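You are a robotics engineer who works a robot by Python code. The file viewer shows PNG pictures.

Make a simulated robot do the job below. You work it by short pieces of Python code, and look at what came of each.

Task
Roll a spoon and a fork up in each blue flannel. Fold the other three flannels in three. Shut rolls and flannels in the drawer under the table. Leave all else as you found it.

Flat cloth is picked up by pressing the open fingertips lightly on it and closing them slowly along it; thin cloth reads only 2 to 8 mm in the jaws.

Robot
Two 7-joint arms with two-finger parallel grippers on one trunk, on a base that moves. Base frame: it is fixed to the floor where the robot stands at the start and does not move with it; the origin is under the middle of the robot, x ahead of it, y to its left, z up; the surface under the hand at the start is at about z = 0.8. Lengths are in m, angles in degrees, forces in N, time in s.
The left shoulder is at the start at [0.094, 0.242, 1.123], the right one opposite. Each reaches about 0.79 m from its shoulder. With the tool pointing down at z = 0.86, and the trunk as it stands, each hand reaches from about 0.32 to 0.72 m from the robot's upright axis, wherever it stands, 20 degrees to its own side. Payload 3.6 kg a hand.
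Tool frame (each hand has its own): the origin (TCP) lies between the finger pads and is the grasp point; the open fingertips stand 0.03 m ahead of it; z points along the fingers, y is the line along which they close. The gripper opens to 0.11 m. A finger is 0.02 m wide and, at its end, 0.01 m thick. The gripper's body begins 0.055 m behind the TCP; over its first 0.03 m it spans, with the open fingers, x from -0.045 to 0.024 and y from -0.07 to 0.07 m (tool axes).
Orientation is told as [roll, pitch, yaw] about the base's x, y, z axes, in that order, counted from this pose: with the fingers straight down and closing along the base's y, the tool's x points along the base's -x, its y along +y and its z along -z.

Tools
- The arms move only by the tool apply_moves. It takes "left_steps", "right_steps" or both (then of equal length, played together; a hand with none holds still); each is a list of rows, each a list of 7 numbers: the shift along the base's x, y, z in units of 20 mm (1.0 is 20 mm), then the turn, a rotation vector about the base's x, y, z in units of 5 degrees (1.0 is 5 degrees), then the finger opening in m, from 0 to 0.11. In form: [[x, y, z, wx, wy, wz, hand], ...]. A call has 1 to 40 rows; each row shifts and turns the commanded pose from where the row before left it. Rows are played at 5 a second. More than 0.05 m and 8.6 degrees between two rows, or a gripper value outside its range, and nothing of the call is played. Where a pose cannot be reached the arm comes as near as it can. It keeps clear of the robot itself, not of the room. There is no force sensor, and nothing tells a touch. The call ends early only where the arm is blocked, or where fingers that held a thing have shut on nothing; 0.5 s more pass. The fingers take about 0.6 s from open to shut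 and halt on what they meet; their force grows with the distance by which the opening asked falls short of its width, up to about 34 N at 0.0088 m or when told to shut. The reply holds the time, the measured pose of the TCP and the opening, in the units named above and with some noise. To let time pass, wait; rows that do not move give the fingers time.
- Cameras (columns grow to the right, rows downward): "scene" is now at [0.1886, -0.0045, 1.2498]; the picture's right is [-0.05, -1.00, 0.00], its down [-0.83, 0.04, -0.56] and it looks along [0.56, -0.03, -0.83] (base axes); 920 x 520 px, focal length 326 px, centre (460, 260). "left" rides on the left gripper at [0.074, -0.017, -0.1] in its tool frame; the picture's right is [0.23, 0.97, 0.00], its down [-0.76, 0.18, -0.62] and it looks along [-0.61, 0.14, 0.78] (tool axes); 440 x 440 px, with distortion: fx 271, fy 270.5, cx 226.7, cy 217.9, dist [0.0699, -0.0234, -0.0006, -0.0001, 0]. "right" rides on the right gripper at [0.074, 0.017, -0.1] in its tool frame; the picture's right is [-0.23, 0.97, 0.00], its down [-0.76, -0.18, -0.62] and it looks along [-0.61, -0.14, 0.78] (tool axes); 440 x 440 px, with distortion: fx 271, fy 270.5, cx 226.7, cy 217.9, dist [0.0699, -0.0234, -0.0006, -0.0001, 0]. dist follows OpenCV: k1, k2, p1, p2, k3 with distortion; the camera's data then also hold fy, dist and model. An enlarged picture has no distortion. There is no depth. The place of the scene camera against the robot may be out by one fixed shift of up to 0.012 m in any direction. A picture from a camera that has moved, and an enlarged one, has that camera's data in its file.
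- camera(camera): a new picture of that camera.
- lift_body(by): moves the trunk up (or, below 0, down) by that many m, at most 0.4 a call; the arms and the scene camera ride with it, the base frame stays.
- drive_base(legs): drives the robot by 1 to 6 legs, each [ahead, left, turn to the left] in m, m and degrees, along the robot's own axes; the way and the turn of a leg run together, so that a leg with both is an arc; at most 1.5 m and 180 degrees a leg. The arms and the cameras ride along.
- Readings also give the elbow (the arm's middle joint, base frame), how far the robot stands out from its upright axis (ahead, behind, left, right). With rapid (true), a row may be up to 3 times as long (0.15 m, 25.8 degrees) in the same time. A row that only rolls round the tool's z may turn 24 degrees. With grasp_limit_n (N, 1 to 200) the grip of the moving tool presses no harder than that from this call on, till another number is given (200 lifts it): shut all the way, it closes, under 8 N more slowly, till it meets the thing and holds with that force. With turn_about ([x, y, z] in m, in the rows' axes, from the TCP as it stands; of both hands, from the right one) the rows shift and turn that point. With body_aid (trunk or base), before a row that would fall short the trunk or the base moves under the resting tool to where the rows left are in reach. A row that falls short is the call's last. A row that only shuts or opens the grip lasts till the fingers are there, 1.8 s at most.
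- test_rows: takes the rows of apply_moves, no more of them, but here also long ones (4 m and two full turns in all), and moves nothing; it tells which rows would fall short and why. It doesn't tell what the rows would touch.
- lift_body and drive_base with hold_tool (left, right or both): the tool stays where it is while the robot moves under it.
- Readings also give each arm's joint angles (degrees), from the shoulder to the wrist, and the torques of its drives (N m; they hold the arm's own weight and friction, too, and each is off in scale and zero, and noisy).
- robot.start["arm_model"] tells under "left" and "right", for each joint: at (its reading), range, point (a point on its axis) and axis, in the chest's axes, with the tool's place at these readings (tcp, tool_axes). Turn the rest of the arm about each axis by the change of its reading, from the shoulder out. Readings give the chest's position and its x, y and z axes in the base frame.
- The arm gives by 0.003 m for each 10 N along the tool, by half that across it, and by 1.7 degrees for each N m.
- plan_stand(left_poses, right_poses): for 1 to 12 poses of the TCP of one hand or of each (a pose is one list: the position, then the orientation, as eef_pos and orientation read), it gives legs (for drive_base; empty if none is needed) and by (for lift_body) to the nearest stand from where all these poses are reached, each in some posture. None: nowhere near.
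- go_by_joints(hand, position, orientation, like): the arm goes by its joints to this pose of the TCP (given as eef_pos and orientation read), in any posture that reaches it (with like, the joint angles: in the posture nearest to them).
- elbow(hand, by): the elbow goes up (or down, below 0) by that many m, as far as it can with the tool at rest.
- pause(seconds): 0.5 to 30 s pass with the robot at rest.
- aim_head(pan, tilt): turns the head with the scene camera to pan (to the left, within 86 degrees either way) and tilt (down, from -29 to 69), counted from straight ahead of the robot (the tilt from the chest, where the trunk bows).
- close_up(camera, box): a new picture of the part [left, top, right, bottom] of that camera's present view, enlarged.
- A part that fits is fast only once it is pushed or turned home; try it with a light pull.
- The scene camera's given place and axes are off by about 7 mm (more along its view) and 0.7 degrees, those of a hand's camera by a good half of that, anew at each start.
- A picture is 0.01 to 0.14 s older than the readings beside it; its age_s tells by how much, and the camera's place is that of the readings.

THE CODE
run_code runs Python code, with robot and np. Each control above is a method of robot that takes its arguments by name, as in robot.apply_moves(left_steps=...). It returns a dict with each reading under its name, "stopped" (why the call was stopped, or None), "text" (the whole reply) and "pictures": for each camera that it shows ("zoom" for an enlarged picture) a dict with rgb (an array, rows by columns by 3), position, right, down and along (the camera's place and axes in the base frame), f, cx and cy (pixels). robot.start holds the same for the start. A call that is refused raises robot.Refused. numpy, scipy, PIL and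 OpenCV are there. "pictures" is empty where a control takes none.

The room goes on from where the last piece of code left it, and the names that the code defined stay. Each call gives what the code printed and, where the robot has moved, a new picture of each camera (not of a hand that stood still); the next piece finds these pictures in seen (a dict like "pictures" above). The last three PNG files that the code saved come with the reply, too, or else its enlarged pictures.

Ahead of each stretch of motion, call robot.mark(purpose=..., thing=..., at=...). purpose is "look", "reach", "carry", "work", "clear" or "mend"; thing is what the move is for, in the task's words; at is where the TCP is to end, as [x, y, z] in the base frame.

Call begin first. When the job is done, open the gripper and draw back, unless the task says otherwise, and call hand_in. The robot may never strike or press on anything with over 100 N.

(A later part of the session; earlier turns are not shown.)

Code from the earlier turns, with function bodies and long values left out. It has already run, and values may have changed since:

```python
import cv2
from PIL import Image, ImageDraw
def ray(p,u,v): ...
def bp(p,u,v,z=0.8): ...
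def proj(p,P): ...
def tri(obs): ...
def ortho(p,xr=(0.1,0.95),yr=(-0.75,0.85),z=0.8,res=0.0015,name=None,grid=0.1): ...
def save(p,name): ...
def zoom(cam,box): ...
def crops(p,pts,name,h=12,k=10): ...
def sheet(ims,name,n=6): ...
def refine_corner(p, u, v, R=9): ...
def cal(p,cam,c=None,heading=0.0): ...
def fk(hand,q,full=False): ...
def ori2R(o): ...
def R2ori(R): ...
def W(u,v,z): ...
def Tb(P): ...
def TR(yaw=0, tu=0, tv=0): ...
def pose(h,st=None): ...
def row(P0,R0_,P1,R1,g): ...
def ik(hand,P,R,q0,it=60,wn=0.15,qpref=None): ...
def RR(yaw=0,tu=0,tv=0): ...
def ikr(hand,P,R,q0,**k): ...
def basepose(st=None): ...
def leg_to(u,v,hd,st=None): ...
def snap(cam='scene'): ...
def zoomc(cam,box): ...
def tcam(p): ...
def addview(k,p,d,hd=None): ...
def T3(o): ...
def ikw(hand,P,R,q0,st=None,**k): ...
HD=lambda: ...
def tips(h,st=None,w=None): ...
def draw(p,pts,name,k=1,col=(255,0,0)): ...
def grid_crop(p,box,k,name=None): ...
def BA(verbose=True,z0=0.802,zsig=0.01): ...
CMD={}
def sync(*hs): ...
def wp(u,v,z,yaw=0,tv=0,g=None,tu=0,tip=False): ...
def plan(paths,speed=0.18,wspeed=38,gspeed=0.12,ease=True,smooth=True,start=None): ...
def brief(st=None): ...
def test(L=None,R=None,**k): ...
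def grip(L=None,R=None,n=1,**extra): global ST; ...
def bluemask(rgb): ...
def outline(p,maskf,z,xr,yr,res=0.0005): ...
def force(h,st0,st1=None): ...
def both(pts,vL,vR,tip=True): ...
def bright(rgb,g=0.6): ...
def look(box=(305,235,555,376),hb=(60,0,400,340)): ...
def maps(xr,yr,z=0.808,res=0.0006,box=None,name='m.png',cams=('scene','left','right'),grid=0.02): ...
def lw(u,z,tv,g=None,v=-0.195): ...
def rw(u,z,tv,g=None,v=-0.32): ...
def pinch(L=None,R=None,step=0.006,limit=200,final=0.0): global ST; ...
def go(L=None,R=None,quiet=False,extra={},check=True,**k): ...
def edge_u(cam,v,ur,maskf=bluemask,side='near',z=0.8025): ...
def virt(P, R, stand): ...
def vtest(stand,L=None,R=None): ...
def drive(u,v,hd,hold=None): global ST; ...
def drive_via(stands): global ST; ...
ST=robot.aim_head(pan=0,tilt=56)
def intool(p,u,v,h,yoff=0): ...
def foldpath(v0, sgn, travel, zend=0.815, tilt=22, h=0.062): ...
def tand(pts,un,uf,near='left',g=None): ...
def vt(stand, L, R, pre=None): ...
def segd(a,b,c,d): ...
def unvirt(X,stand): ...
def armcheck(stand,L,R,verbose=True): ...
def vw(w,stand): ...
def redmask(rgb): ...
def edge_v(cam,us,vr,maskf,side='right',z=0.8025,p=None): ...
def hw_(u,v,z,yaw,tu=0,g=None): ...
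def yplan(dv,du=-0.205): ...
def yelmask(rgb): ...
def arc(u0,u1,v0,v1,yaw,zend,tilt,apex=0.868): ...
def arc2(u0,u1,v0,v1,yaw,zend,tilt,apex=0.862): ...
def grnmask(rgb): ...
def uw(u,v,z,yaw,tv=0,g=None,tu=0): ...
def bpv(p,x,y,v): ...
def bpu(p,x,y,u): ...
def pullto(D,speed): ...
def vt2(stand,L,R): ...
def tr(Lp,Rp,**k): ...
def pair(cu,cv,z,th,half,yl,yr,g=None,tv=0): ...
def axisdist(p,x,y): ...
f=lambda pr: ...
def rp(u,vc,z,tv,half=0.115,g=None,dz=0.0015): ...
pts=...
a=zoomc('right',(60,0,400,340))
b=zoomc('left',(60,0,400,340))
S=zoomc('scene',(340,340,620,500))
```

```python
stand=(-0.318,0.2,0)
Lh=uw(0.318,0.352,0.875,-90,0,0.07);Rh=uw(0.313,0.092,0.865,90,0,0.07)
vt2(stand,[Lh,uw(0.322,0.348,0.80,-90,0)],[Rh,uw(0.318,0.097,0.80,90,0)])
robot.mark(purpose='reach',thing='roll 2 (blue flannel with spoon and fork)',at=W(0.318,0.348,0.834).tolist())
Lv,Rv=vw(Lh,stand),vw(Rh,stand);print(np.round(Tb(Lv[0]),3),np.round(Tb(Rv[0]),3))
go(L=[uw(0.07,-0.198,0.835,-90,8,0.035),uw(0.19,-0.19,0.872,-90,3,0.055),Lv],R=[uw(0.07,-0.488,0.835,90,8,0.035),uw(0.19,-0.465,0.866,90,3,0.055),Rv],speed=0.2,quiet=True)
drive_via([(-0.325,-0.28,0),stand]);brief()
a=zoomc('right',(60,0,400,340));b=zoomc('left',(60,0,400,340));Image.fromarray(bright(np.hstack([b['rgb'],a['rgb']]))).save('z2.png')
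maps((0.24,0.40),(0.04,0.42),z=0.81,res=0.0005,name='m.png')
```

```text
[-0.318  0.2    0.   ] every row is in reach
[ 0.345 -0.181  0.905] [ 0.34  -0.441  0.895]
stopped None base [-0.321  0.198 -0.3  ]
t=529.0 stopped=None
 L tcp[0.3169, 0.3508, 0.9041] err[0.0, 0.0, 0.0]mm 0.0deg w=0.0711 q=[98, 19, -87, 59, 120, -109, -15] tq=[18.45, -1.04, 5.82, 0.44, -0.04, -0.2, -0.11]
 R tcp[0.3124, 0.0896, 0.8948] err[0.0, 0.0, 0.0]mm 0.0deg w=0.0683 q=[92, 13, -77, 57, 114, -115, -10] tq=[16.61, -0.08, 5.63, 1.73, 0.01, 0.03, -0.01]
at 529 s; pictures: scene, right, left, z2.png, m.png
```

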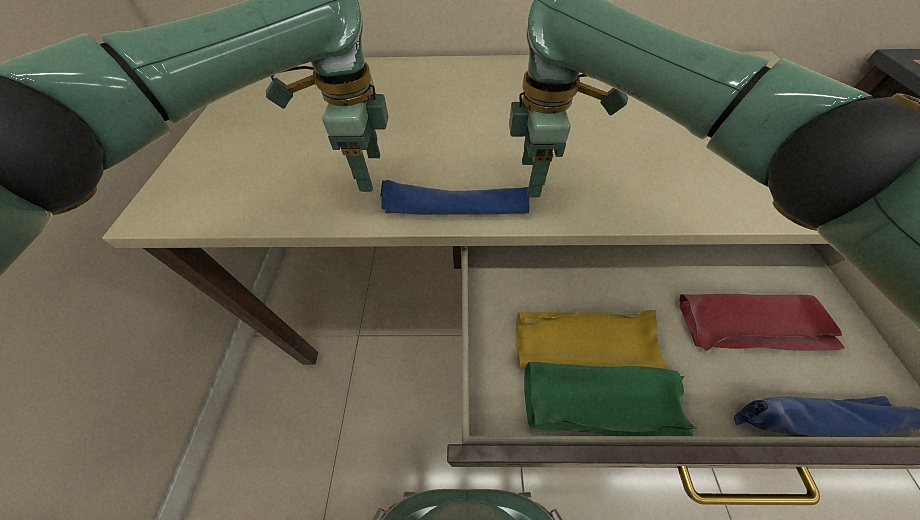

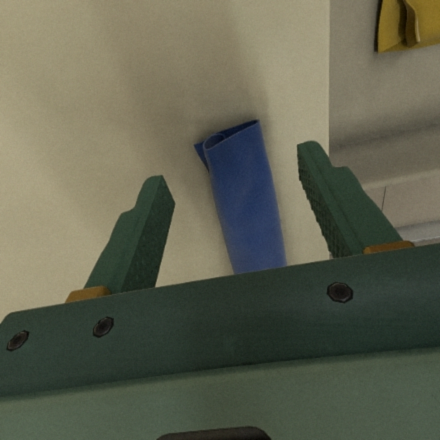

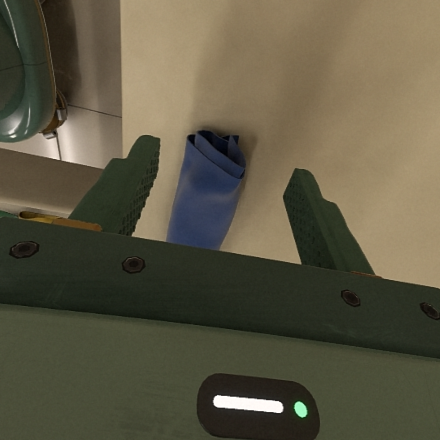

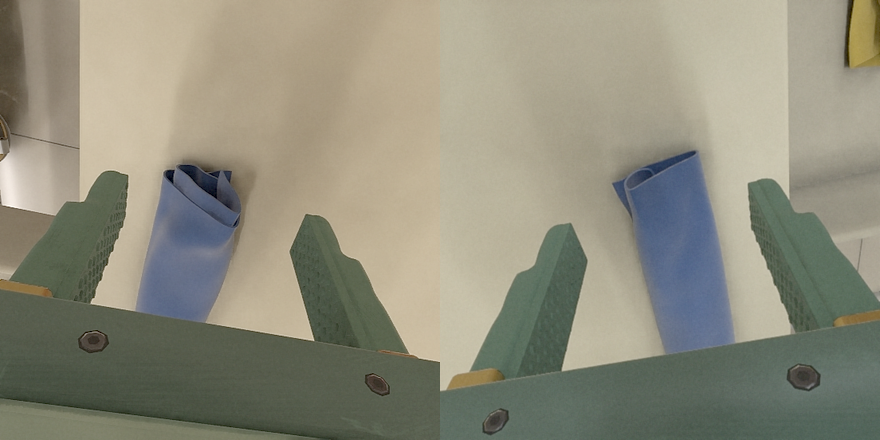

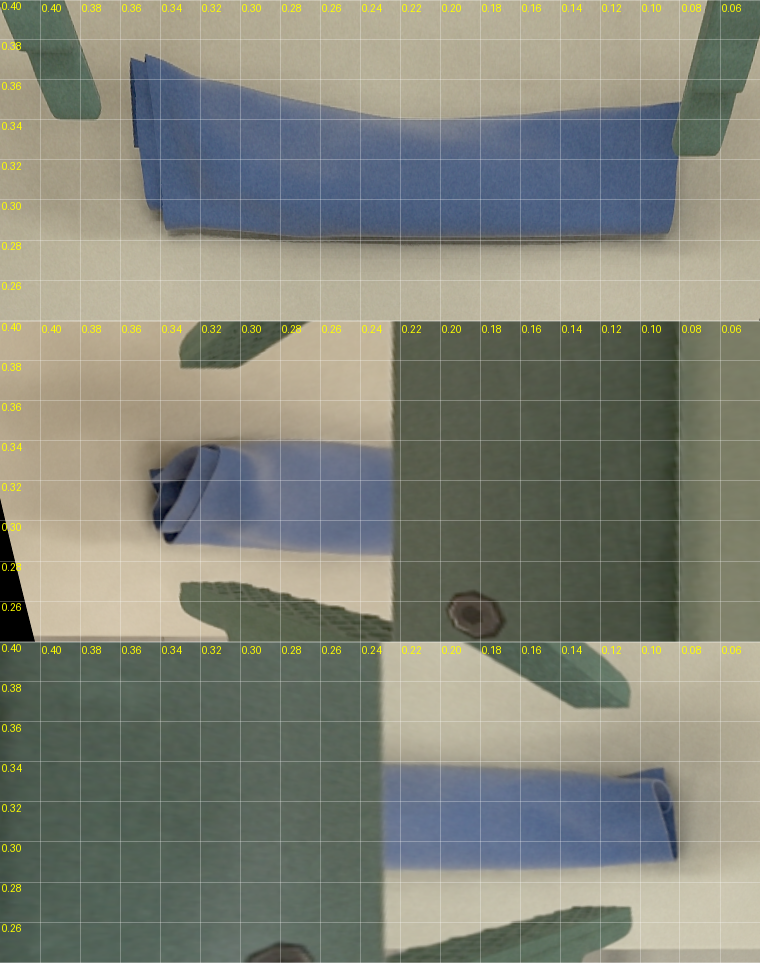

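```python
S=zoomc('scene',(360,165,450,225));Image.fromarray(bright(S['rgb'])).save('z1.png')
Lz=zoomc('left',(170,110,260,200));im=np.clip((Lz['rgb']/255.)**0.6*255,0,255).astype(np.uint8)
Rz=zoomc('right',(180,100,280,200));im2=np.clip((Rz['rgb']/255.)**0.6*255,0,255).astype(np.uint8)
Image.fromarray(np.hstack([im,im2])).save('z2.png')
```

```text
at 529 s; pictures: z1.png, z2.png
```

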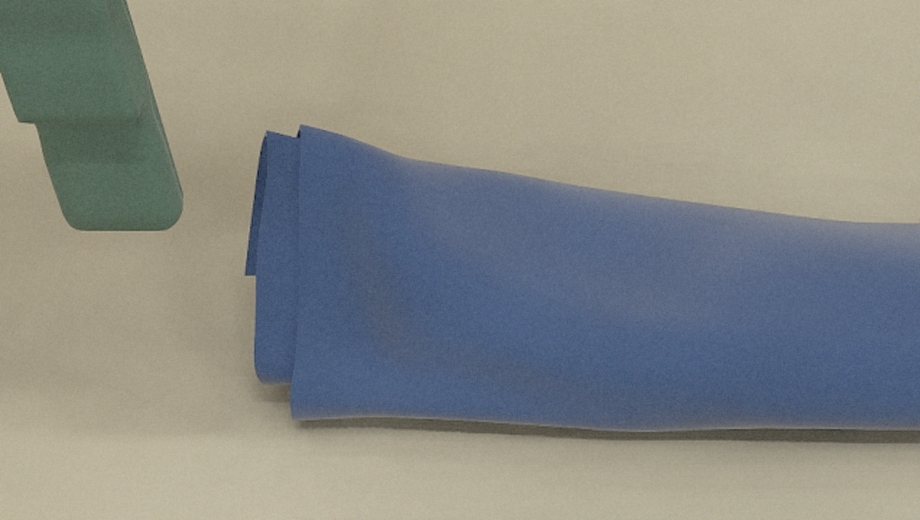

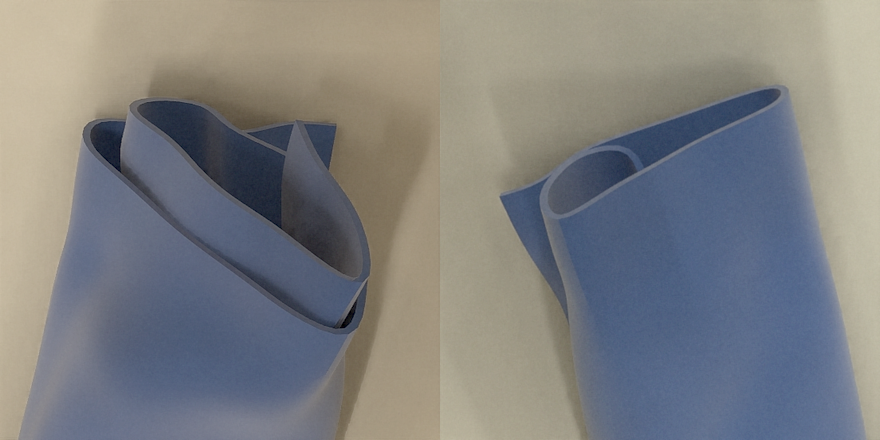

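```python
for n,s,l in [('outer top',(302,125),(345,332)),('inner top',(268,131),(358,280)),('outer near',(292,415),(86,128)),('inner near',(256,375),(131,106)),('inner corner',(246,275),(298,121))]:
    print(n,T3([(S,*s),(Lz,*l)]))
for xy in [(340,88),(110,215),(60,194)]: print(xy,[np.round(Tb(bp(Rz,*xy,z)),4) for z in(0.803,0.815,0.83)])
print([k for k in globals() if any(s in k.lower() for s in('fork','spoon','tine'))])
```

```text
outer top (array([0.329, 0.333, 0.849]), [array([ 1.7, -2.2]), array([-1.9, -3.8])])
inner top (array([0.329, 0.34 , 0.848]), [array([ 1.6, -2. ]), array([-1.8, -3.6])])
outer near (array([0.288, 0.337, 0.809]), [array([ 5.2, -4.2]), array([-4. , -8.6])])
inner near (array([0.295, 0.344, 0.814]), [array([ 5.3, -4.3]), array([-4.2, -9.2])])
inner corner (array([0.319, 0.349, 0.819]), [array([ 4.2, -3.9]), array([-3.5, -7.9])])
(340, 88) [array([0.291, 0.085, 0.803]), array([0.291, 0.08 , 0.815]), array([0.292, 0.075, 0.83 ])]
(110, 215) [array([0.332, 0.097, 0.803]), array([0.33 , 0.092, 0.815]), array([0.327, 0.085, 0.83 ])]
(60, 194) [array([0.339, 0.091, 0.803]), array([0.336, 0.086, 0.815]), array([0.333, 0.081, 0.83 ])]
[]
at 529 s; pictures: none, as the robot has not moved
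```

```python
go(L=[uw(0.314,0.336,0.85,-90,0,0.07),uw(0.314,0.3335,0.815,-90,0,0.068),uw(0.314,0.3335,0.8045,-90,0,0.064)],R=[uw(0.314,0.093,0.845,90,0,0.068),uw(0.314,0.094,0.814,90,0,0.066),uw(0.314,0.094,0.8032,90,0,0.062)],speed=[0.09,0.08,0.04])
S=zoomc('scene',(350,140,560,250));Image.fromarray(bright(S['rgb'])).save('z0.png')
grip(L=0,R=0,grasp_limit_n=8)
a=zoomc('right',(60,0,400,340));b=zoomc('left',(60,0,400,340));Image.fromarray(bright(np.hstack([b['rgb'],a['rgb']]))).save('z2.png')
S=zoomc('scene',(350,140,560,250));Image.fromarray(bright(S['rgb'])).save('z1.png')
```

```text
t=531.2 stopped=None
 L tcp[0.3131, 0.3331, 0.835] err[-0.9, -0.4, 0.5]mm 0.3deg w=0.0651 q=[90, 15, -87, 56, 112, -100, -19] tq=[18.27, -0.32, 5.68, 0.97, -0.02, -0.12, -0.16]
 R tcp[0.3139, 0.0936, 0.8332] err[-0.1, -0.4, -0.0]mm 0.3deg w=0.0635 q=[86, 10, -77, 52, 105, -107, -16] tq=[17.09, -0.48, 4.94, 2.08, -0.04, -0.06, 0.02]
t=535.4 stopped=None
 L tcp[0.313, 0.3333, 0.8353] err[-1.0, -0.2, 0.8]mm 0.2deg w=0.0085 q=[90, 16, -87, 56, 112, -101, -19] tq=[17.86, -0.02, 5.52, 0.49, -0.15, -0.23, -0.17]
 R tcp[0.3137, 0.0937, 0.8337] err[-0.3, -0.3, 0.5]mm 0.4deg w=0.0064 q=[86, 11, -77, 53, 105, -107, -16] tq=[16.21, -0.07, 4.92, 1.73, -0.17, -0.1, 0.03]
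at 535 s; pictures: scene, right, left, z0.png, z2.png, z1.png
```

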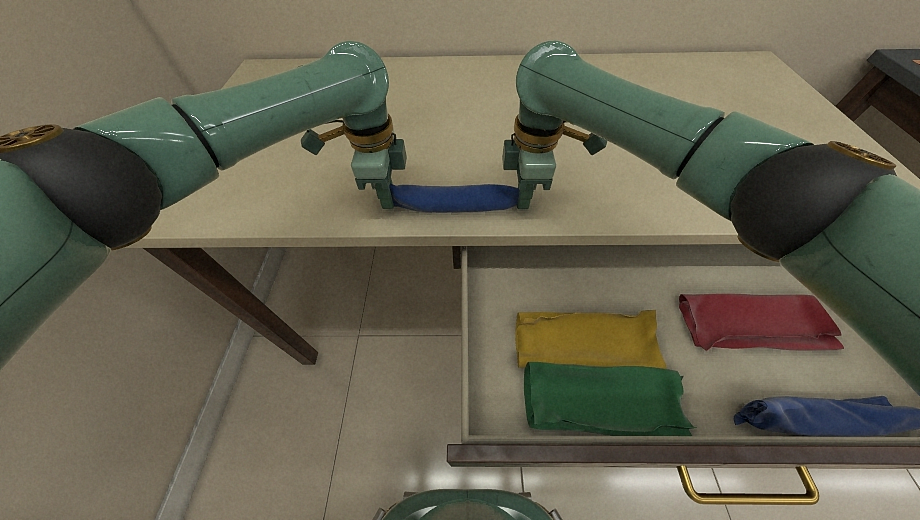

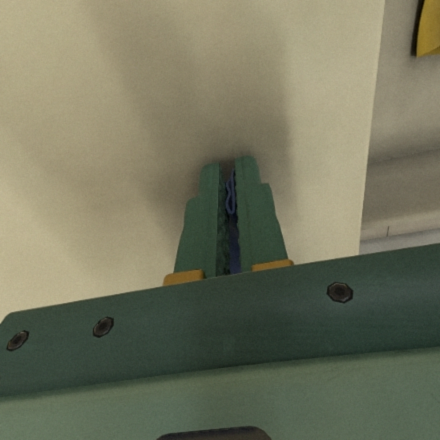

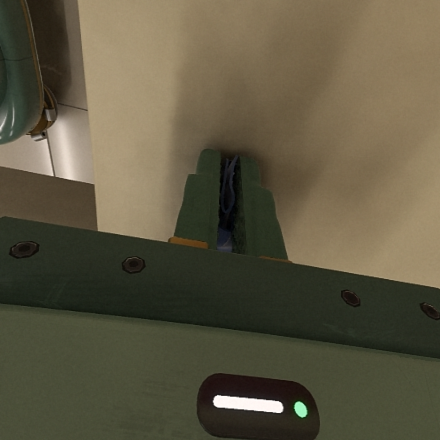

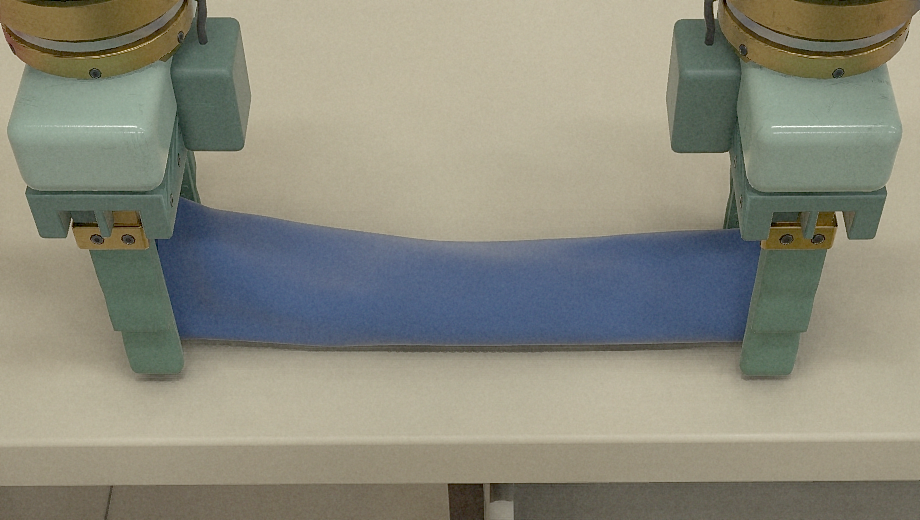

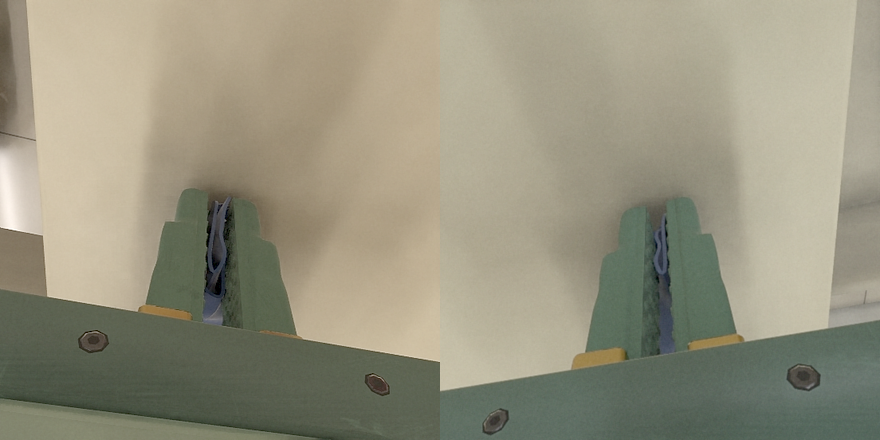

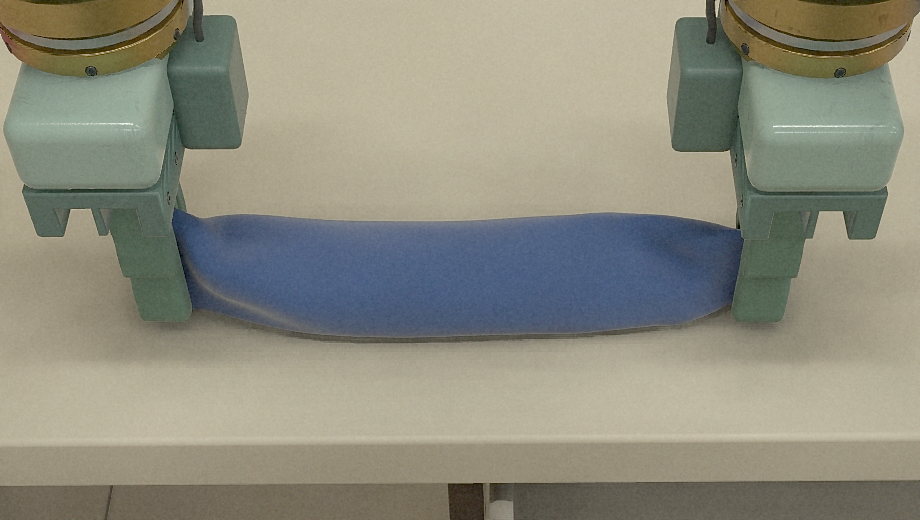

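```python
robot.mark(purpose='carry',thing='roll 2 (blue flannel with spoon and fork)',at=W(0.055,-0.19,0.705).tolist())
H2=0.1195
pts=[rp(0.309,0.2137,0.83,0,H2),rp(0.28,0.21,0.875,-1,H2),rp(0.22,0.205,0.89,-3,H2)]
go(L=[p[0] for p in pts],R=[p[1] for p in pts],speed=[0.06,0.09,0.11])
a=zoomc('right',(60,0,400,340));b=zoomc('left',(60,0,400,340));Image.fromarray(bright(np.hstack([b['rgb'],a['rgb']]))).save('z2.png')
S=zoomc('scene',(330,130,590,280));Image.fromarray(bright(S['rgb'])).save('z1.png')
```

```text
t=537.9 stopped=None
 L tcp[0.2169, 0.3243, 0.922] err[-1.5, -0.2, 1.3]mm 0.1deg w=0.0085 q=[101, 30, -91, 95, 120, -106, 8] tq=[15.93, -0.88, 7.28, -0.2, -0.04, -0.31, -0.2]
 R tcp[0.2178, 0.0855, 0.9197] err[-0.6, 0.0, 0.5]mm 0.0deg w=0.0064 q=[93, 28, -80, 94, 119, -116, 14] tq=[15.17, -0.15, 6.74, 0.38, -0.06, -0.24, -0.01]
at 538 s; pictures: scene, right, left, z2.png, z1.png
```

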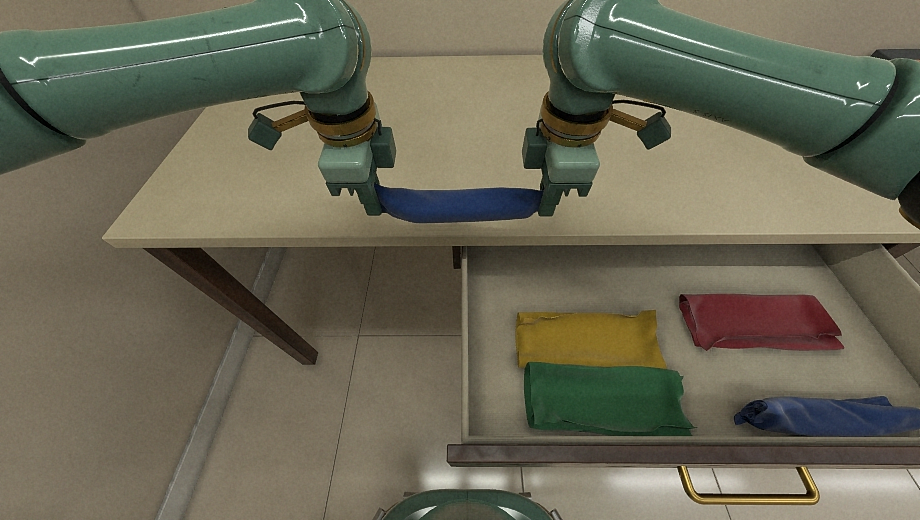

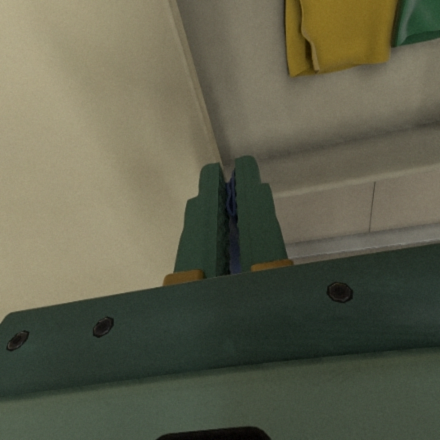

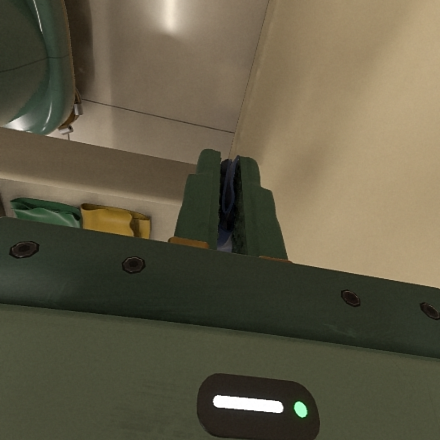

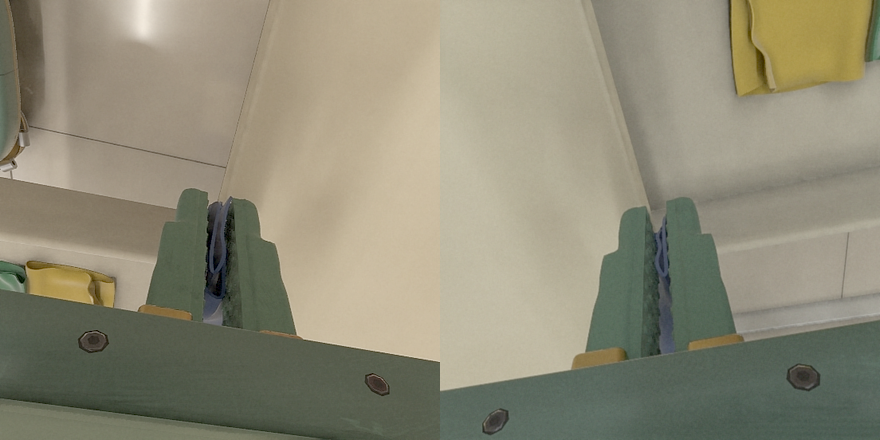

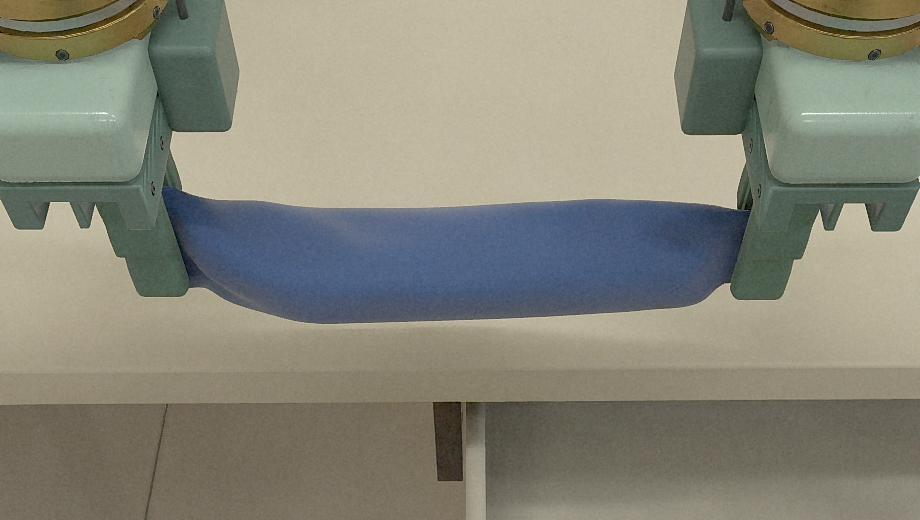

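```python
drive(-0.328,-0.32,0);brief()
l0=Tb(CMD['left'][0]);r0=Tb(CMD['right'][0]);vc=(l0[1]+r0[1])/2
pts=[rp(0.13,(vc-0.33)/2,0.855,-3,H2),rp(0.075,-0.33,0.78,-2,H2),rp(0.06,-0.33,0.715,0,H2)]
go(L=[p[0] for p in pts],R=[p[1] for p in pts],speed=[0.13,0.13,0.09])
a=zoomc('right',(60,0,400,340));b=zoomc('left',(60,0,400,340));Image.fromarray(bright(np.hstack([b['rgb'],a['rgb']]))).save('z2.png')
S=zoomc('scene',(340,290,620,450));Image.fromarray(bright(S['rgb'])).save('z1.png')
```

```text
stopped None base [-0.325 -0.315  0.2  ]
t=572.1 stopped=None
 L tcp[0.2122, -0.1871, 0.9217] err[0.0, 0.0, 0.0]mm 0.0deg w=0.0085 q=[101, 30, -91, 95, 120, -106, 8] tq=[15.73, -0.34, 7.74, 0.41, -0.14, -0.12, -0.2]
 R tcp[0.2131, -0.4257, 0.9195] err[0.0, 0.0, 0.0]mm 0.0deg w=0.0064 q=[93, 28, -80, 94, 119, -116, 14] tq=[14.95, -0.16, 6.58, 0.75, -0.13, -0.22, 0.05]
t=575.0 stopped=None
 L tcp[0.0596, -0.2114, 0.7454] err[-0.4, -0.9, -0.4]mm 0.4deg w=0.0085 q=[80, 31, -103, 115, 90, -92, 26] tq=[12.48, 0.24, 6.21, 2.73, -0.06, -0.18, -0.15]
 R tcp[0.0597, -0.4502, 0.7441] err[-0.3, -0.7, -0.1]mm 0.3deg w=0.0064 q=[69, 38, -90, 117, 89, -102, 22] tq=[10.23, 0.91, 5.77, 3.3, -0.12, -0.06, 0.01]
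at 575 s; pictures: scene, right, left, z2.png, z1.png
```

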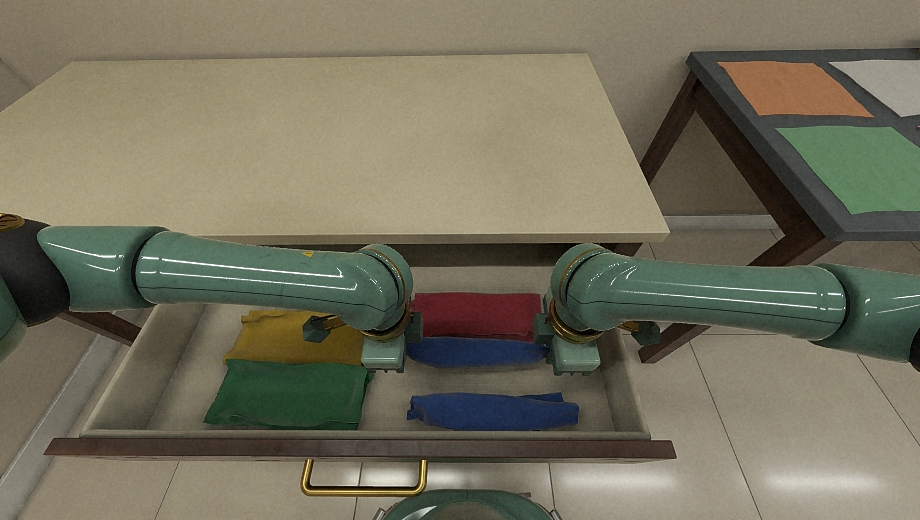

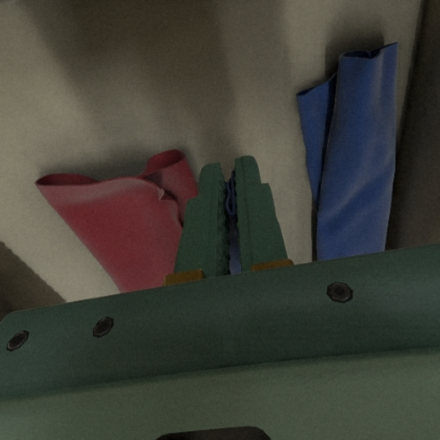

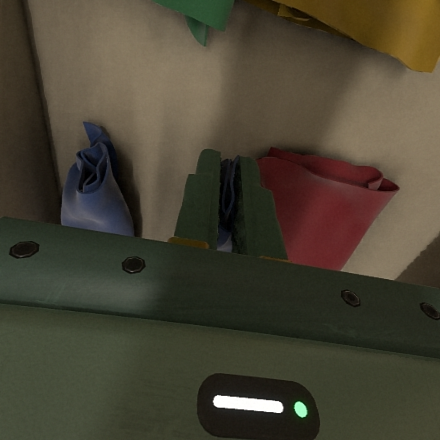

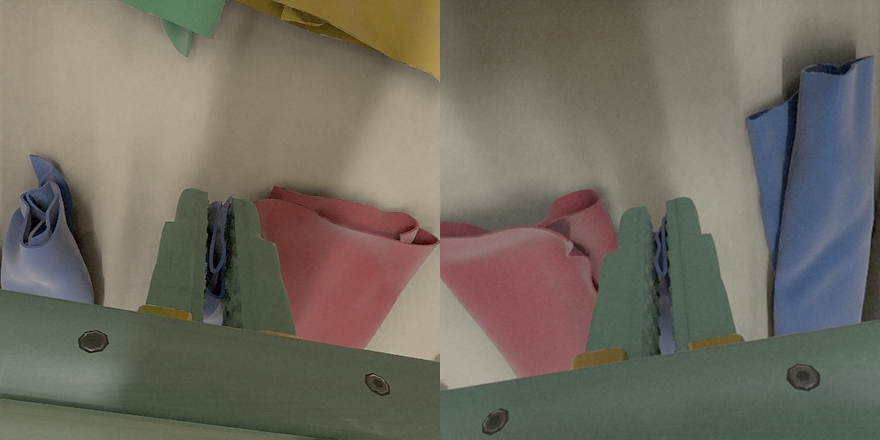

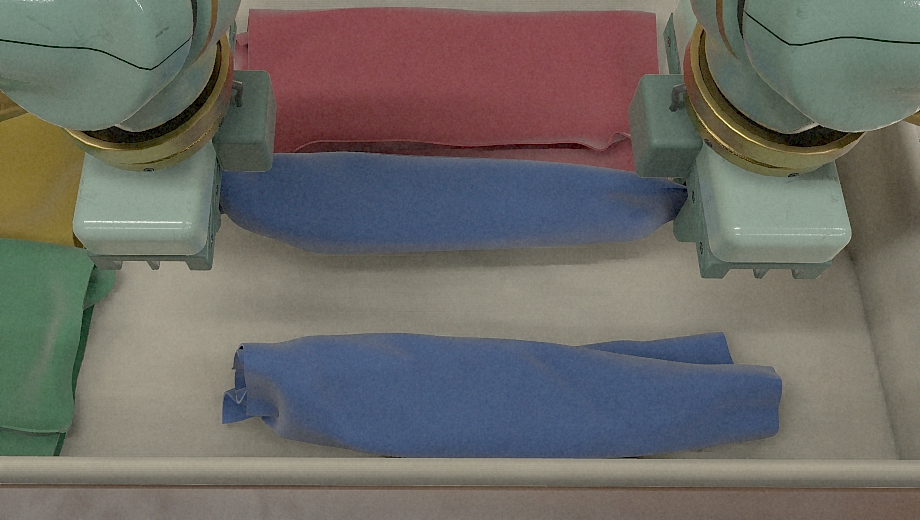

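```python
pts=[rp(0.058,-0.33,0.695,3,H2),rp(0.049,-0.33,0.679,12,H2),rp(0.044,-0.33,0.673,22,H2)]
go(L=[p[0] for p in pts],R=[p[1] for p in pts],speed=[0.06,0.04,0.03],wspeed=22)
a=zoomc('right',(60,0,400,340));b=zoomc('left',(60,0,400,340));Image.fromarray(bright(np.hstack([b['rgb'],a['rgb']]))).save('z2.png')
S=zoomc('scene',(340,290,620,450));Image.fromarray(bright(S['rgb'])).save('z1.png')
```

```text
t=577.2 stopped=None
 L tcp[0.0549, -0.2118, 0.7026] err[-0.3, -1.3, 1.0]mm 0.2deg w=0.0053 q=[76, 26, -101, 93, 113, -92, 6] tq=[13.42, -1.11, 6.13, 2.16, 0.42, -0.14, -0.16]
 R tcp[0.0551, -0.4509, 0.7005] err[-0.1, -1.4, 0.4]mm 0.2deg w=0.0062 q=[67, 32, -90, 96, 110, -102, 6] tq=[11.26, 0.41, 5.65, 3.34, 0.24, -0.04, 0.04]
at 577 s; pictures: scene, right, left, z2.png, z1.png
```

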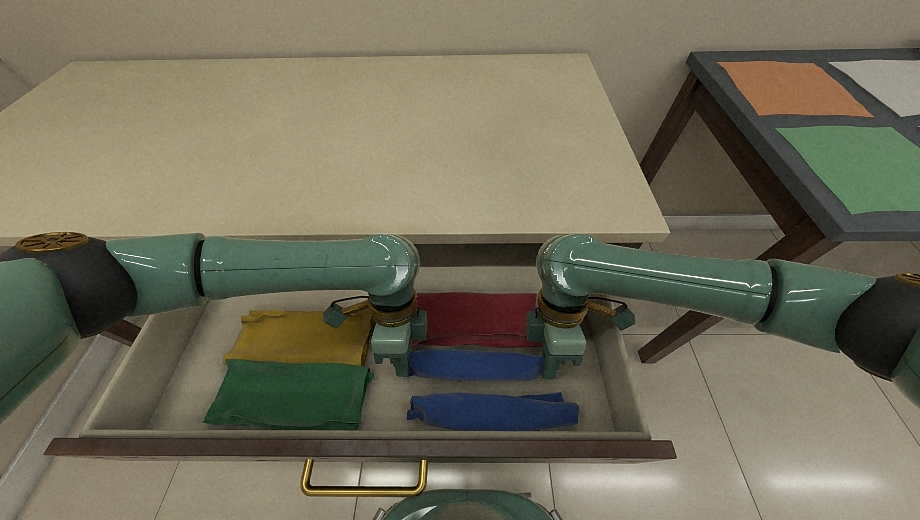

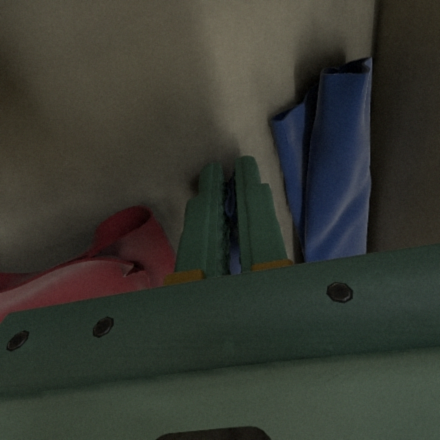

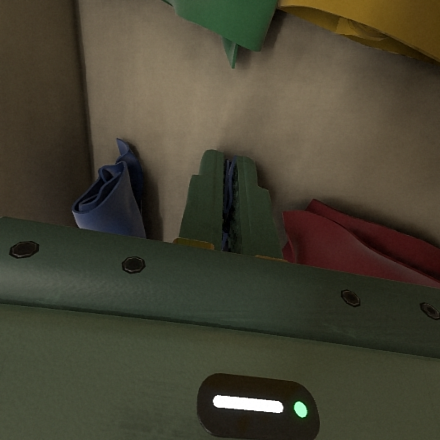

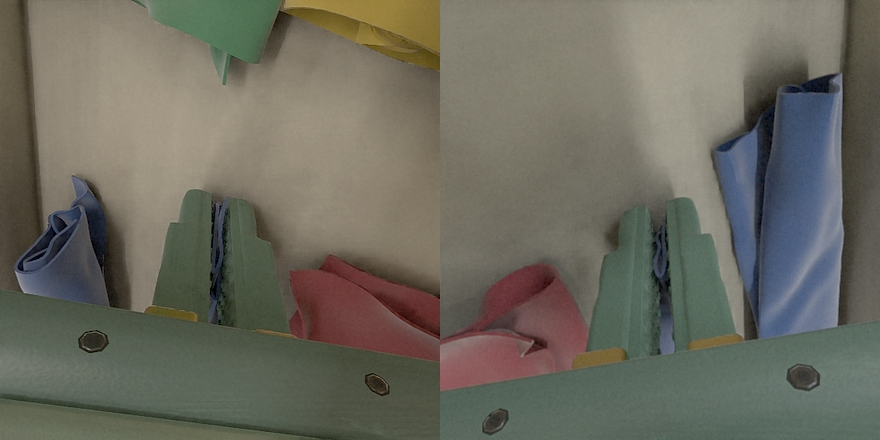

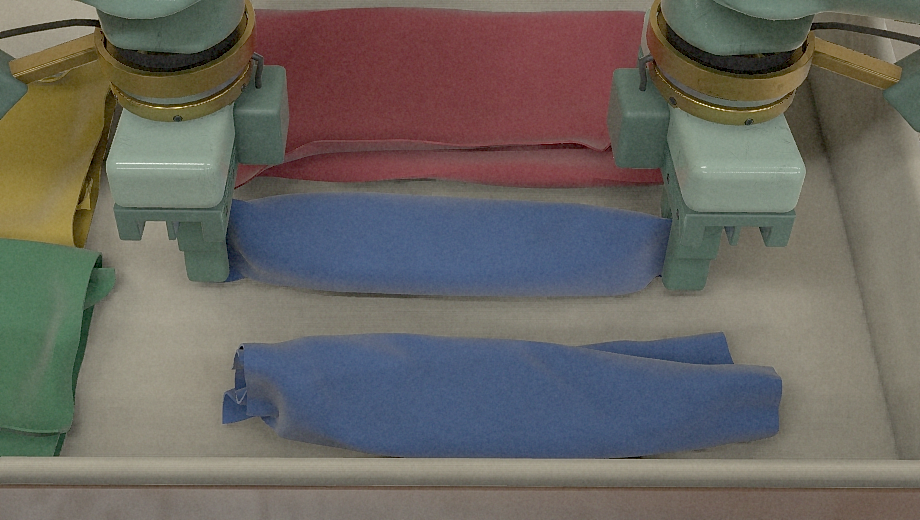

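```python
robot.mark(purpose='clear',thing='roll 2 (blue flannel with spoon and fork)',at=W(0.055,-0.18,0.80).tolist())
pts=[rp(0.045,-0.33,0.6775,22,H2,0.023)]
go(L=[p[0] for p in pts],R=[p[1] for p in pts],gspeed=0.04,extra={'grasp_limit_n':200},quiet=True)
pts=[rp(0.046,-0.33,0.681,22,H2+0.015,0.023),rp(0.048,-0.33,0.689,22,H2+0.028,0.023),rp(0.055,-0.33,0.73,18,H2+0.031,0.023),rp(0.05,-0.33,0.785,5,H2+0.032,0.023)]
go(L=[p[0] for p in pts],R=[p[1] for p in pts],speed=[0.04,0.05,0.09,0.12])
a=zoomc('right',(0,0,440,440));b=zoomc('left',(0,0,440,440));Image.fromarray(bright(np.hstack([b['rgb'],a['rgb']]))).save('z2.png')
S=zoomc('scene',(340,285,620,445));Image.fromarray(bright(S['rgb'])).save('z1.png')
```

```text
t=580.8 stopped=None
 L tcp[0.0523, -0.1794, 0.8158] err[-0.3, -0.9, 0.2]mm 0.2deg w=0.0235 q=[90, 39, -101, 123, 106, -96, 24] tq=[11.79, 0.27, 6.17, 1.9, 0.03, 0.0, -0.13]
 R tcp[0.0521, -0.4829, 0.8144] err[-0.5, -1.4, 0.3]mm 0.4deg w=0.0225 q=[79, 46, -88, 125, 107, -106, 23] tq=[10.61, 0.76, 5.78, 2.05, 0.16, -0.08, 0.01]
at 581 s; pictures: scene, right, left, z2.png, z1.png
```

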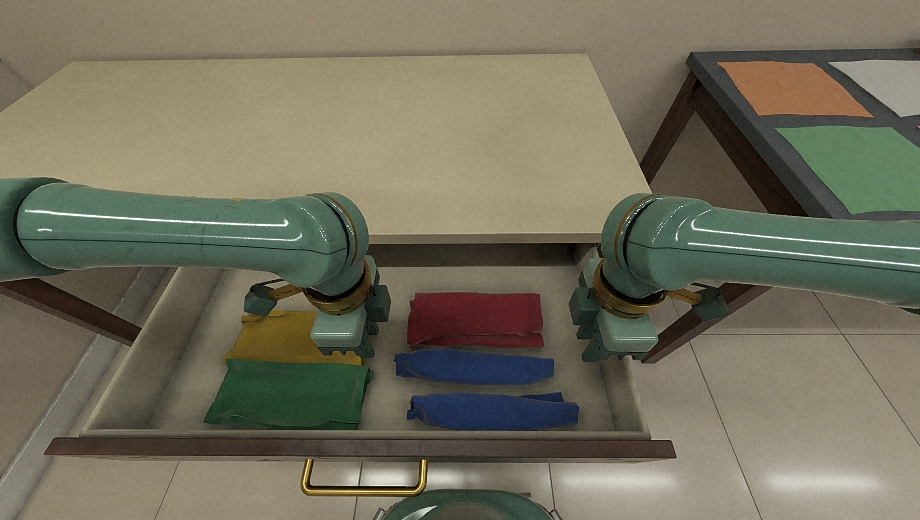

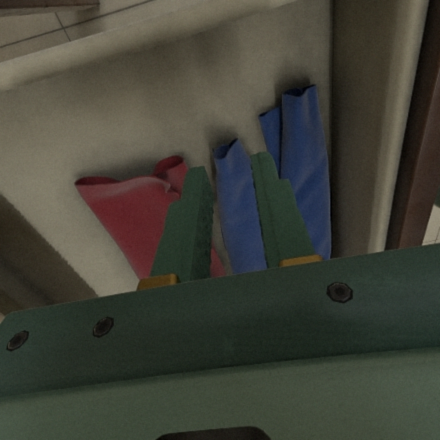

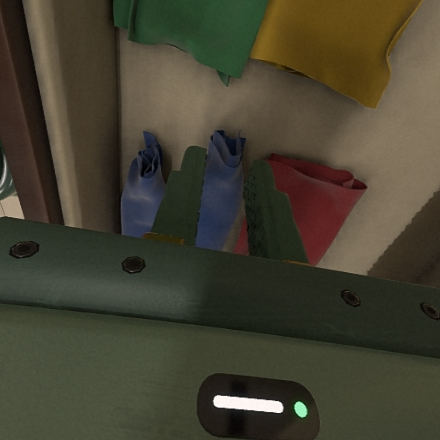

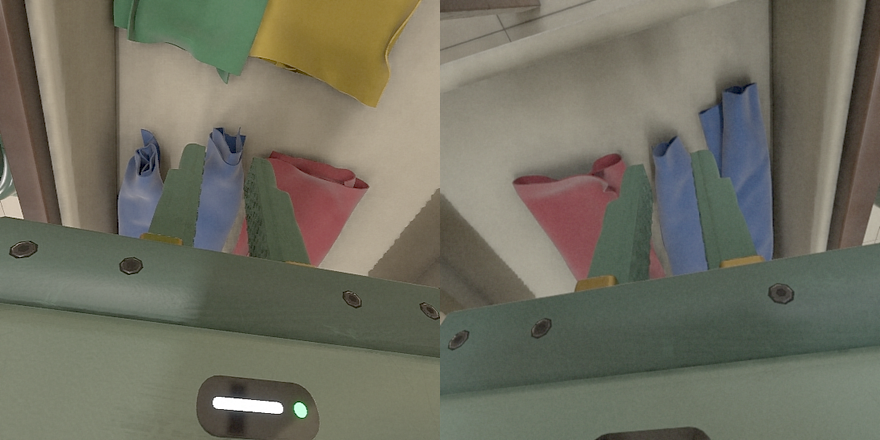

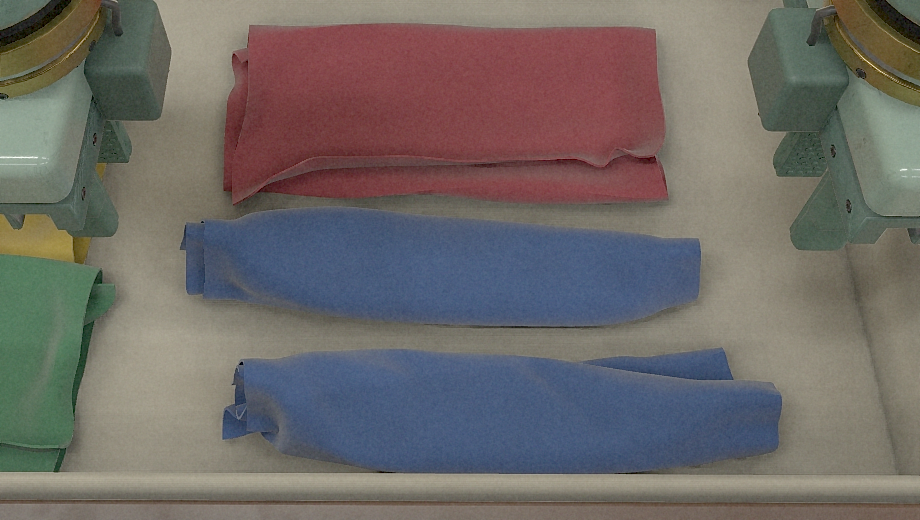

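```python
g_=lambda im:np.clip((im/255.)**0.6*255,0,255).astype(np.uint8)
b=zoomc('left',(110,110,270,270));a=zoomc('right',(190,70,350,230));Image.fromarray(np.hstack([g_(b['rgb']),g_(a['rgb'])])).save('z2.png')
S=zoomc('scene',(385,340,590,440));Image.fromarray(bright(S['rgb'])).save('z1.png')
b2=zoomc('left',(100,0,440,140));Image.fromarray(g_(b2['rgb'])).save('z3.png')
p=snap();Hz=zoomc('scene',(280,430,450,520))
print('handle',[np.round(Tb(bp(p,x,y,0.704)),3) for x,y in((306,491),(364,491),(422,491))])
print('panel',[np.round(Tb(bp(p,x,y,0.767)),3) for x,y in((45,454),(364,457),(676,459))])
```

```text
handle [array([-0.122, -0.102,  0.704]), array([-0.121, -0.18 ,  0.704]), array([-0.121, -0.258,  0.704])]
panel [array([-0.086,  0.214,  0.767]), array([-0.086, -0.19 ,  0.767]), array([-0.085, -0.571,  0.767])]
at 581 s; pictures: z2.png, z1.png, z3.png
```

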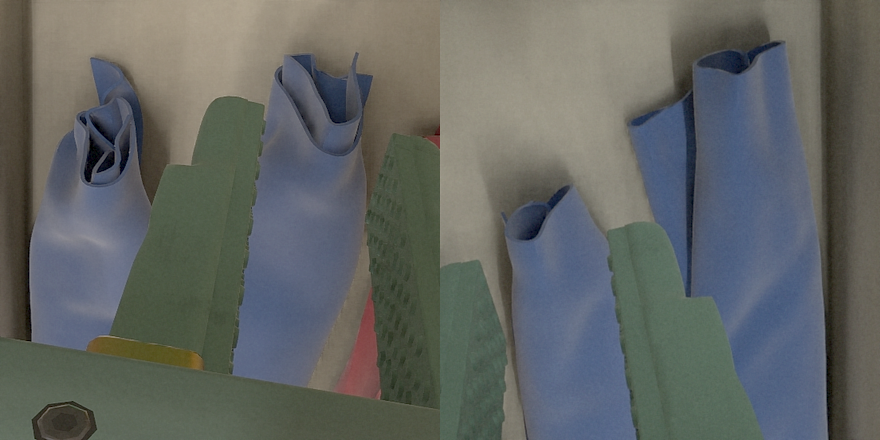

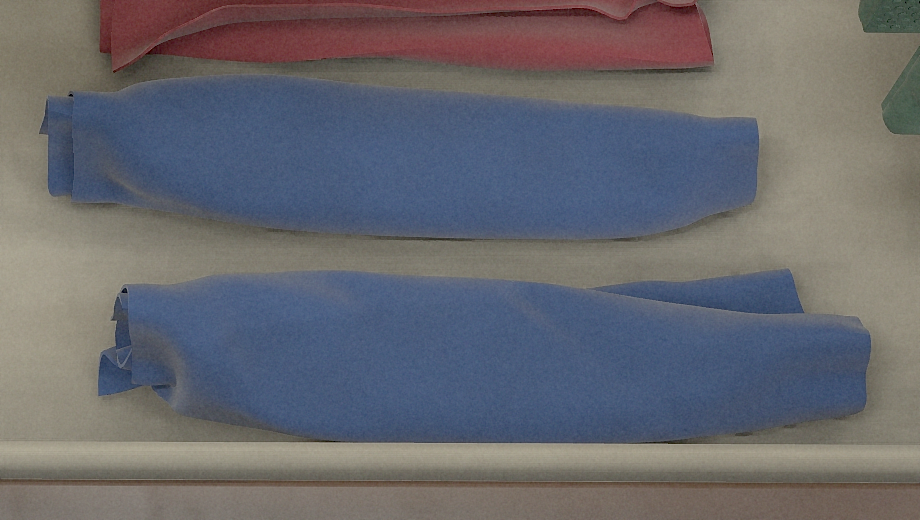

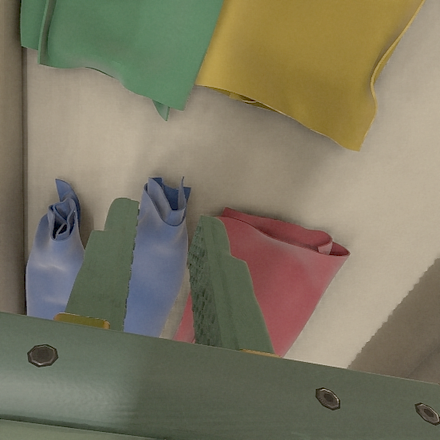

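```python
def hp(D,g=None,back=0,v=-0.178): return uw(0.2215-D-back*0.707,v,0.6945+back*0.707,-90,-45,g)
Rk=uw(-0.15,-0.52,0.83,90,0)
for stand in [(-0.50,-0.36,0),(-0.53,-0.36,0),(-0.53,-0.32,0),(-0.55,-0.34,0)]:
    Lp=[uw(-0.15,-0.185,0.82,-90,-25),hp(0.336,back=0.05),hp(0.336),hp(0.22),hp(0.1),hp(-0.004)]
    vt2(stand,Lp,[Rk]*len(Lp))
stand=(-0.53,-0.34,0);o=armcheck(stand,Lp,[Rk]*len(Lp))
for l,r in o: print(np.round(l[5],3))
```

```text
[-0.5  -0.36  0.  ] left hand would fall short: row 1, 2 (row 1: joint 4 at its end (1 is at the shoulder); short by 0.021 m and 9.0 degrees; another posture of the arm reaches the last pose; with body_aid the robot looks for a place from which the rows are in reach)
[-0.53 -0.36  0.  ] left hand would fall short: row 1, 2 (row 1: joint 4 at its end (1 is at the shoulder); short by 0.008 m and 4.0 degrees; another posture of the arm reaches the last pose; with body_aid the robot looks for a place from which the rows are in reach)
[-0.53 -0.32  0.  ] every row is in reach
[-0.55 -0.34  0.  ] every row is in reach
elbL [-0.2   0.1   1.05] elbR [-0.22 -0.8   1.07] d 0.335 (np.int64(2), np.int64(2)) [  87   44 -103  143   77 -112   50] [  87   50  -89  131  110 -107   26]
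elbL [-0.28  0.1   0.94] elbR [-0.22 -0.8   1.07] d 0.354 (np.int64(2), np.int64(2)) [  55   45 -105  135   24 -112   47] [  89   50  -91  131  110 -106   25]
elbL [-0.28  0.1   0.93] elbR [-0.22 -0.8   1.07] d 0.354 (np.int64(2), np.int64(2)) [ 52  44 -99 125  18 -99  39] [  89   50  -92  131  109 -105   25]
elbL [-0.24  0.08  0.95] elbR [-0.22 -0.8   1.08] d 0.342 (np.int64(2), np.int64(2)) [ 60  40 -93 108  25 -81  25] [  90   50  -93  131  109 -104   25]
elbL [-0.2   0.03  0.96] elbR [-0.22 -0.8   1.08] d 0.361 (np.int64(1), np.int64(2)) [ 68  30 -90  81  30 -62   8] [  90   50  -93  131  109 -104   25]
elbL [-0.16 -0.06  0.97] elbR [-0.22 -0.8   1.08] d 0.405 (np.int64(1), np.int64(2)) [ 73  12 -89  42  41 -39 -17] [  91   50  -93  131  109 -104   25]
[-0.233 -0.185  1.015]
[-0.305 -0.178  0.885]
[-0.27  -0.178  0.85 ]
[-0.154 -0.178  0.85 ]
[-0.034 -0.178  0.85 ]
[ 0.07  -0.178  0.85 ]
at 581 s; pictures: scene
```

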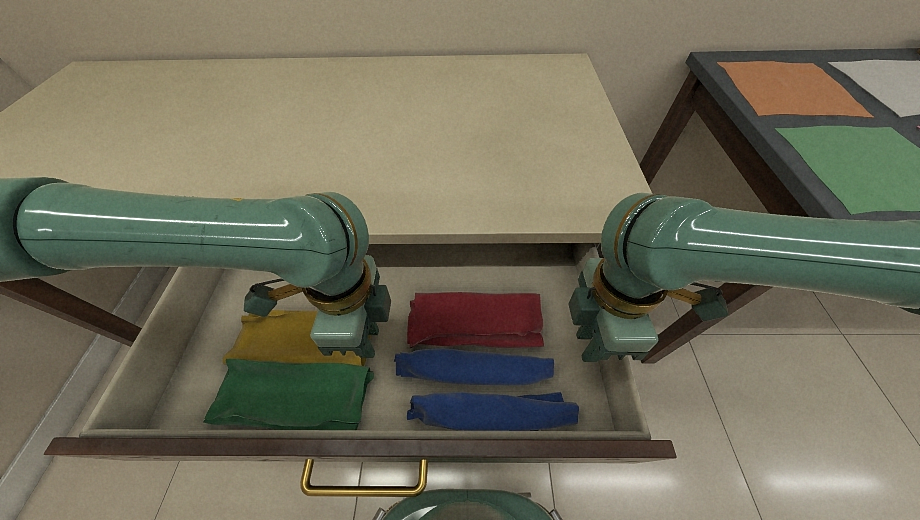

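```python
robot.mark(purpose='reach',thing='drawer handle',at=hp(0.336)[0].tolist())
drive(-0.542,-0.315,0);brief()
l0=Tb(CMD['left'][0])
go(L=[uw(-0.162,-0.179,0.76,-90,-22,0.03),hp(0.336,0.034,back=0.045)],speed=0.12,wspeed=35)
b=zoomc('left',(60,0,400,340));S=zoomc('scene',(330,300,520,420))
def draw(p,pts):
    im=bright(p['rgb']).copy()
    for P in pts:
        x,y=proj(p,P);cv2.circle(im,(int(x),int(y)),3,(255,0,0),-1)
    return im
pts=[W(0.212-0.336,v,0.704) for v in np.arange(-0.26,-0.09,0.02)]
Image.fromarray(draw(b,pts)).save('z2.png');Image.fromarray(draw(S,pts)).save('z1.png')
```

```text
stopped None base [-0.543 -0.314 -0.4  ]
t=582.7 stopped=None
 L tcp[-0.1657, -0.1807, 0.8161] err[0.0, 0.0, 0.0]mm 0.0deg w=0.0235 q=[90, 39, -101, 123, 106, -96, 24] tq=[12.0, -0.22, 6.2, 1.63, -0.02, -0.04, -0.18]
 R tcp[-0.1674, -0.4841, 0.8146] err[0.0, 0.0, 0.0]mm 0.0deg w=0.0225 q=[79, 46, -88, 125, 107, -106, 23] tq=[10.01, 0.8, 5.8, 2.04, -0.02, 0.05, 0.0]
t=584.9 stopped=None
 L tcp[-0.1665, -0.1781, 0.7471] err[1.0, -0.1, -0.4]mm 0.1deg w=0.0343 q=[70, 36, -118, 131, 34, -115, 60] tq=[8.56, -0.03, 4.29, 3.99, -0.52, -0.6, -0.2]
 R tcp[-0.1663, -0.4839, 0.8144] err[1.1, 0.2, -0.2]mm 0.0deg w=0.0225 q=[79, 46, -88, 125, 107, -106, 23] tq=[10.25, 1.07, 5.48, 2.36, 0.04, 0.01, 0.02]
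at 585 s; pictures: scene, right, left, z2.png, z1.png
```

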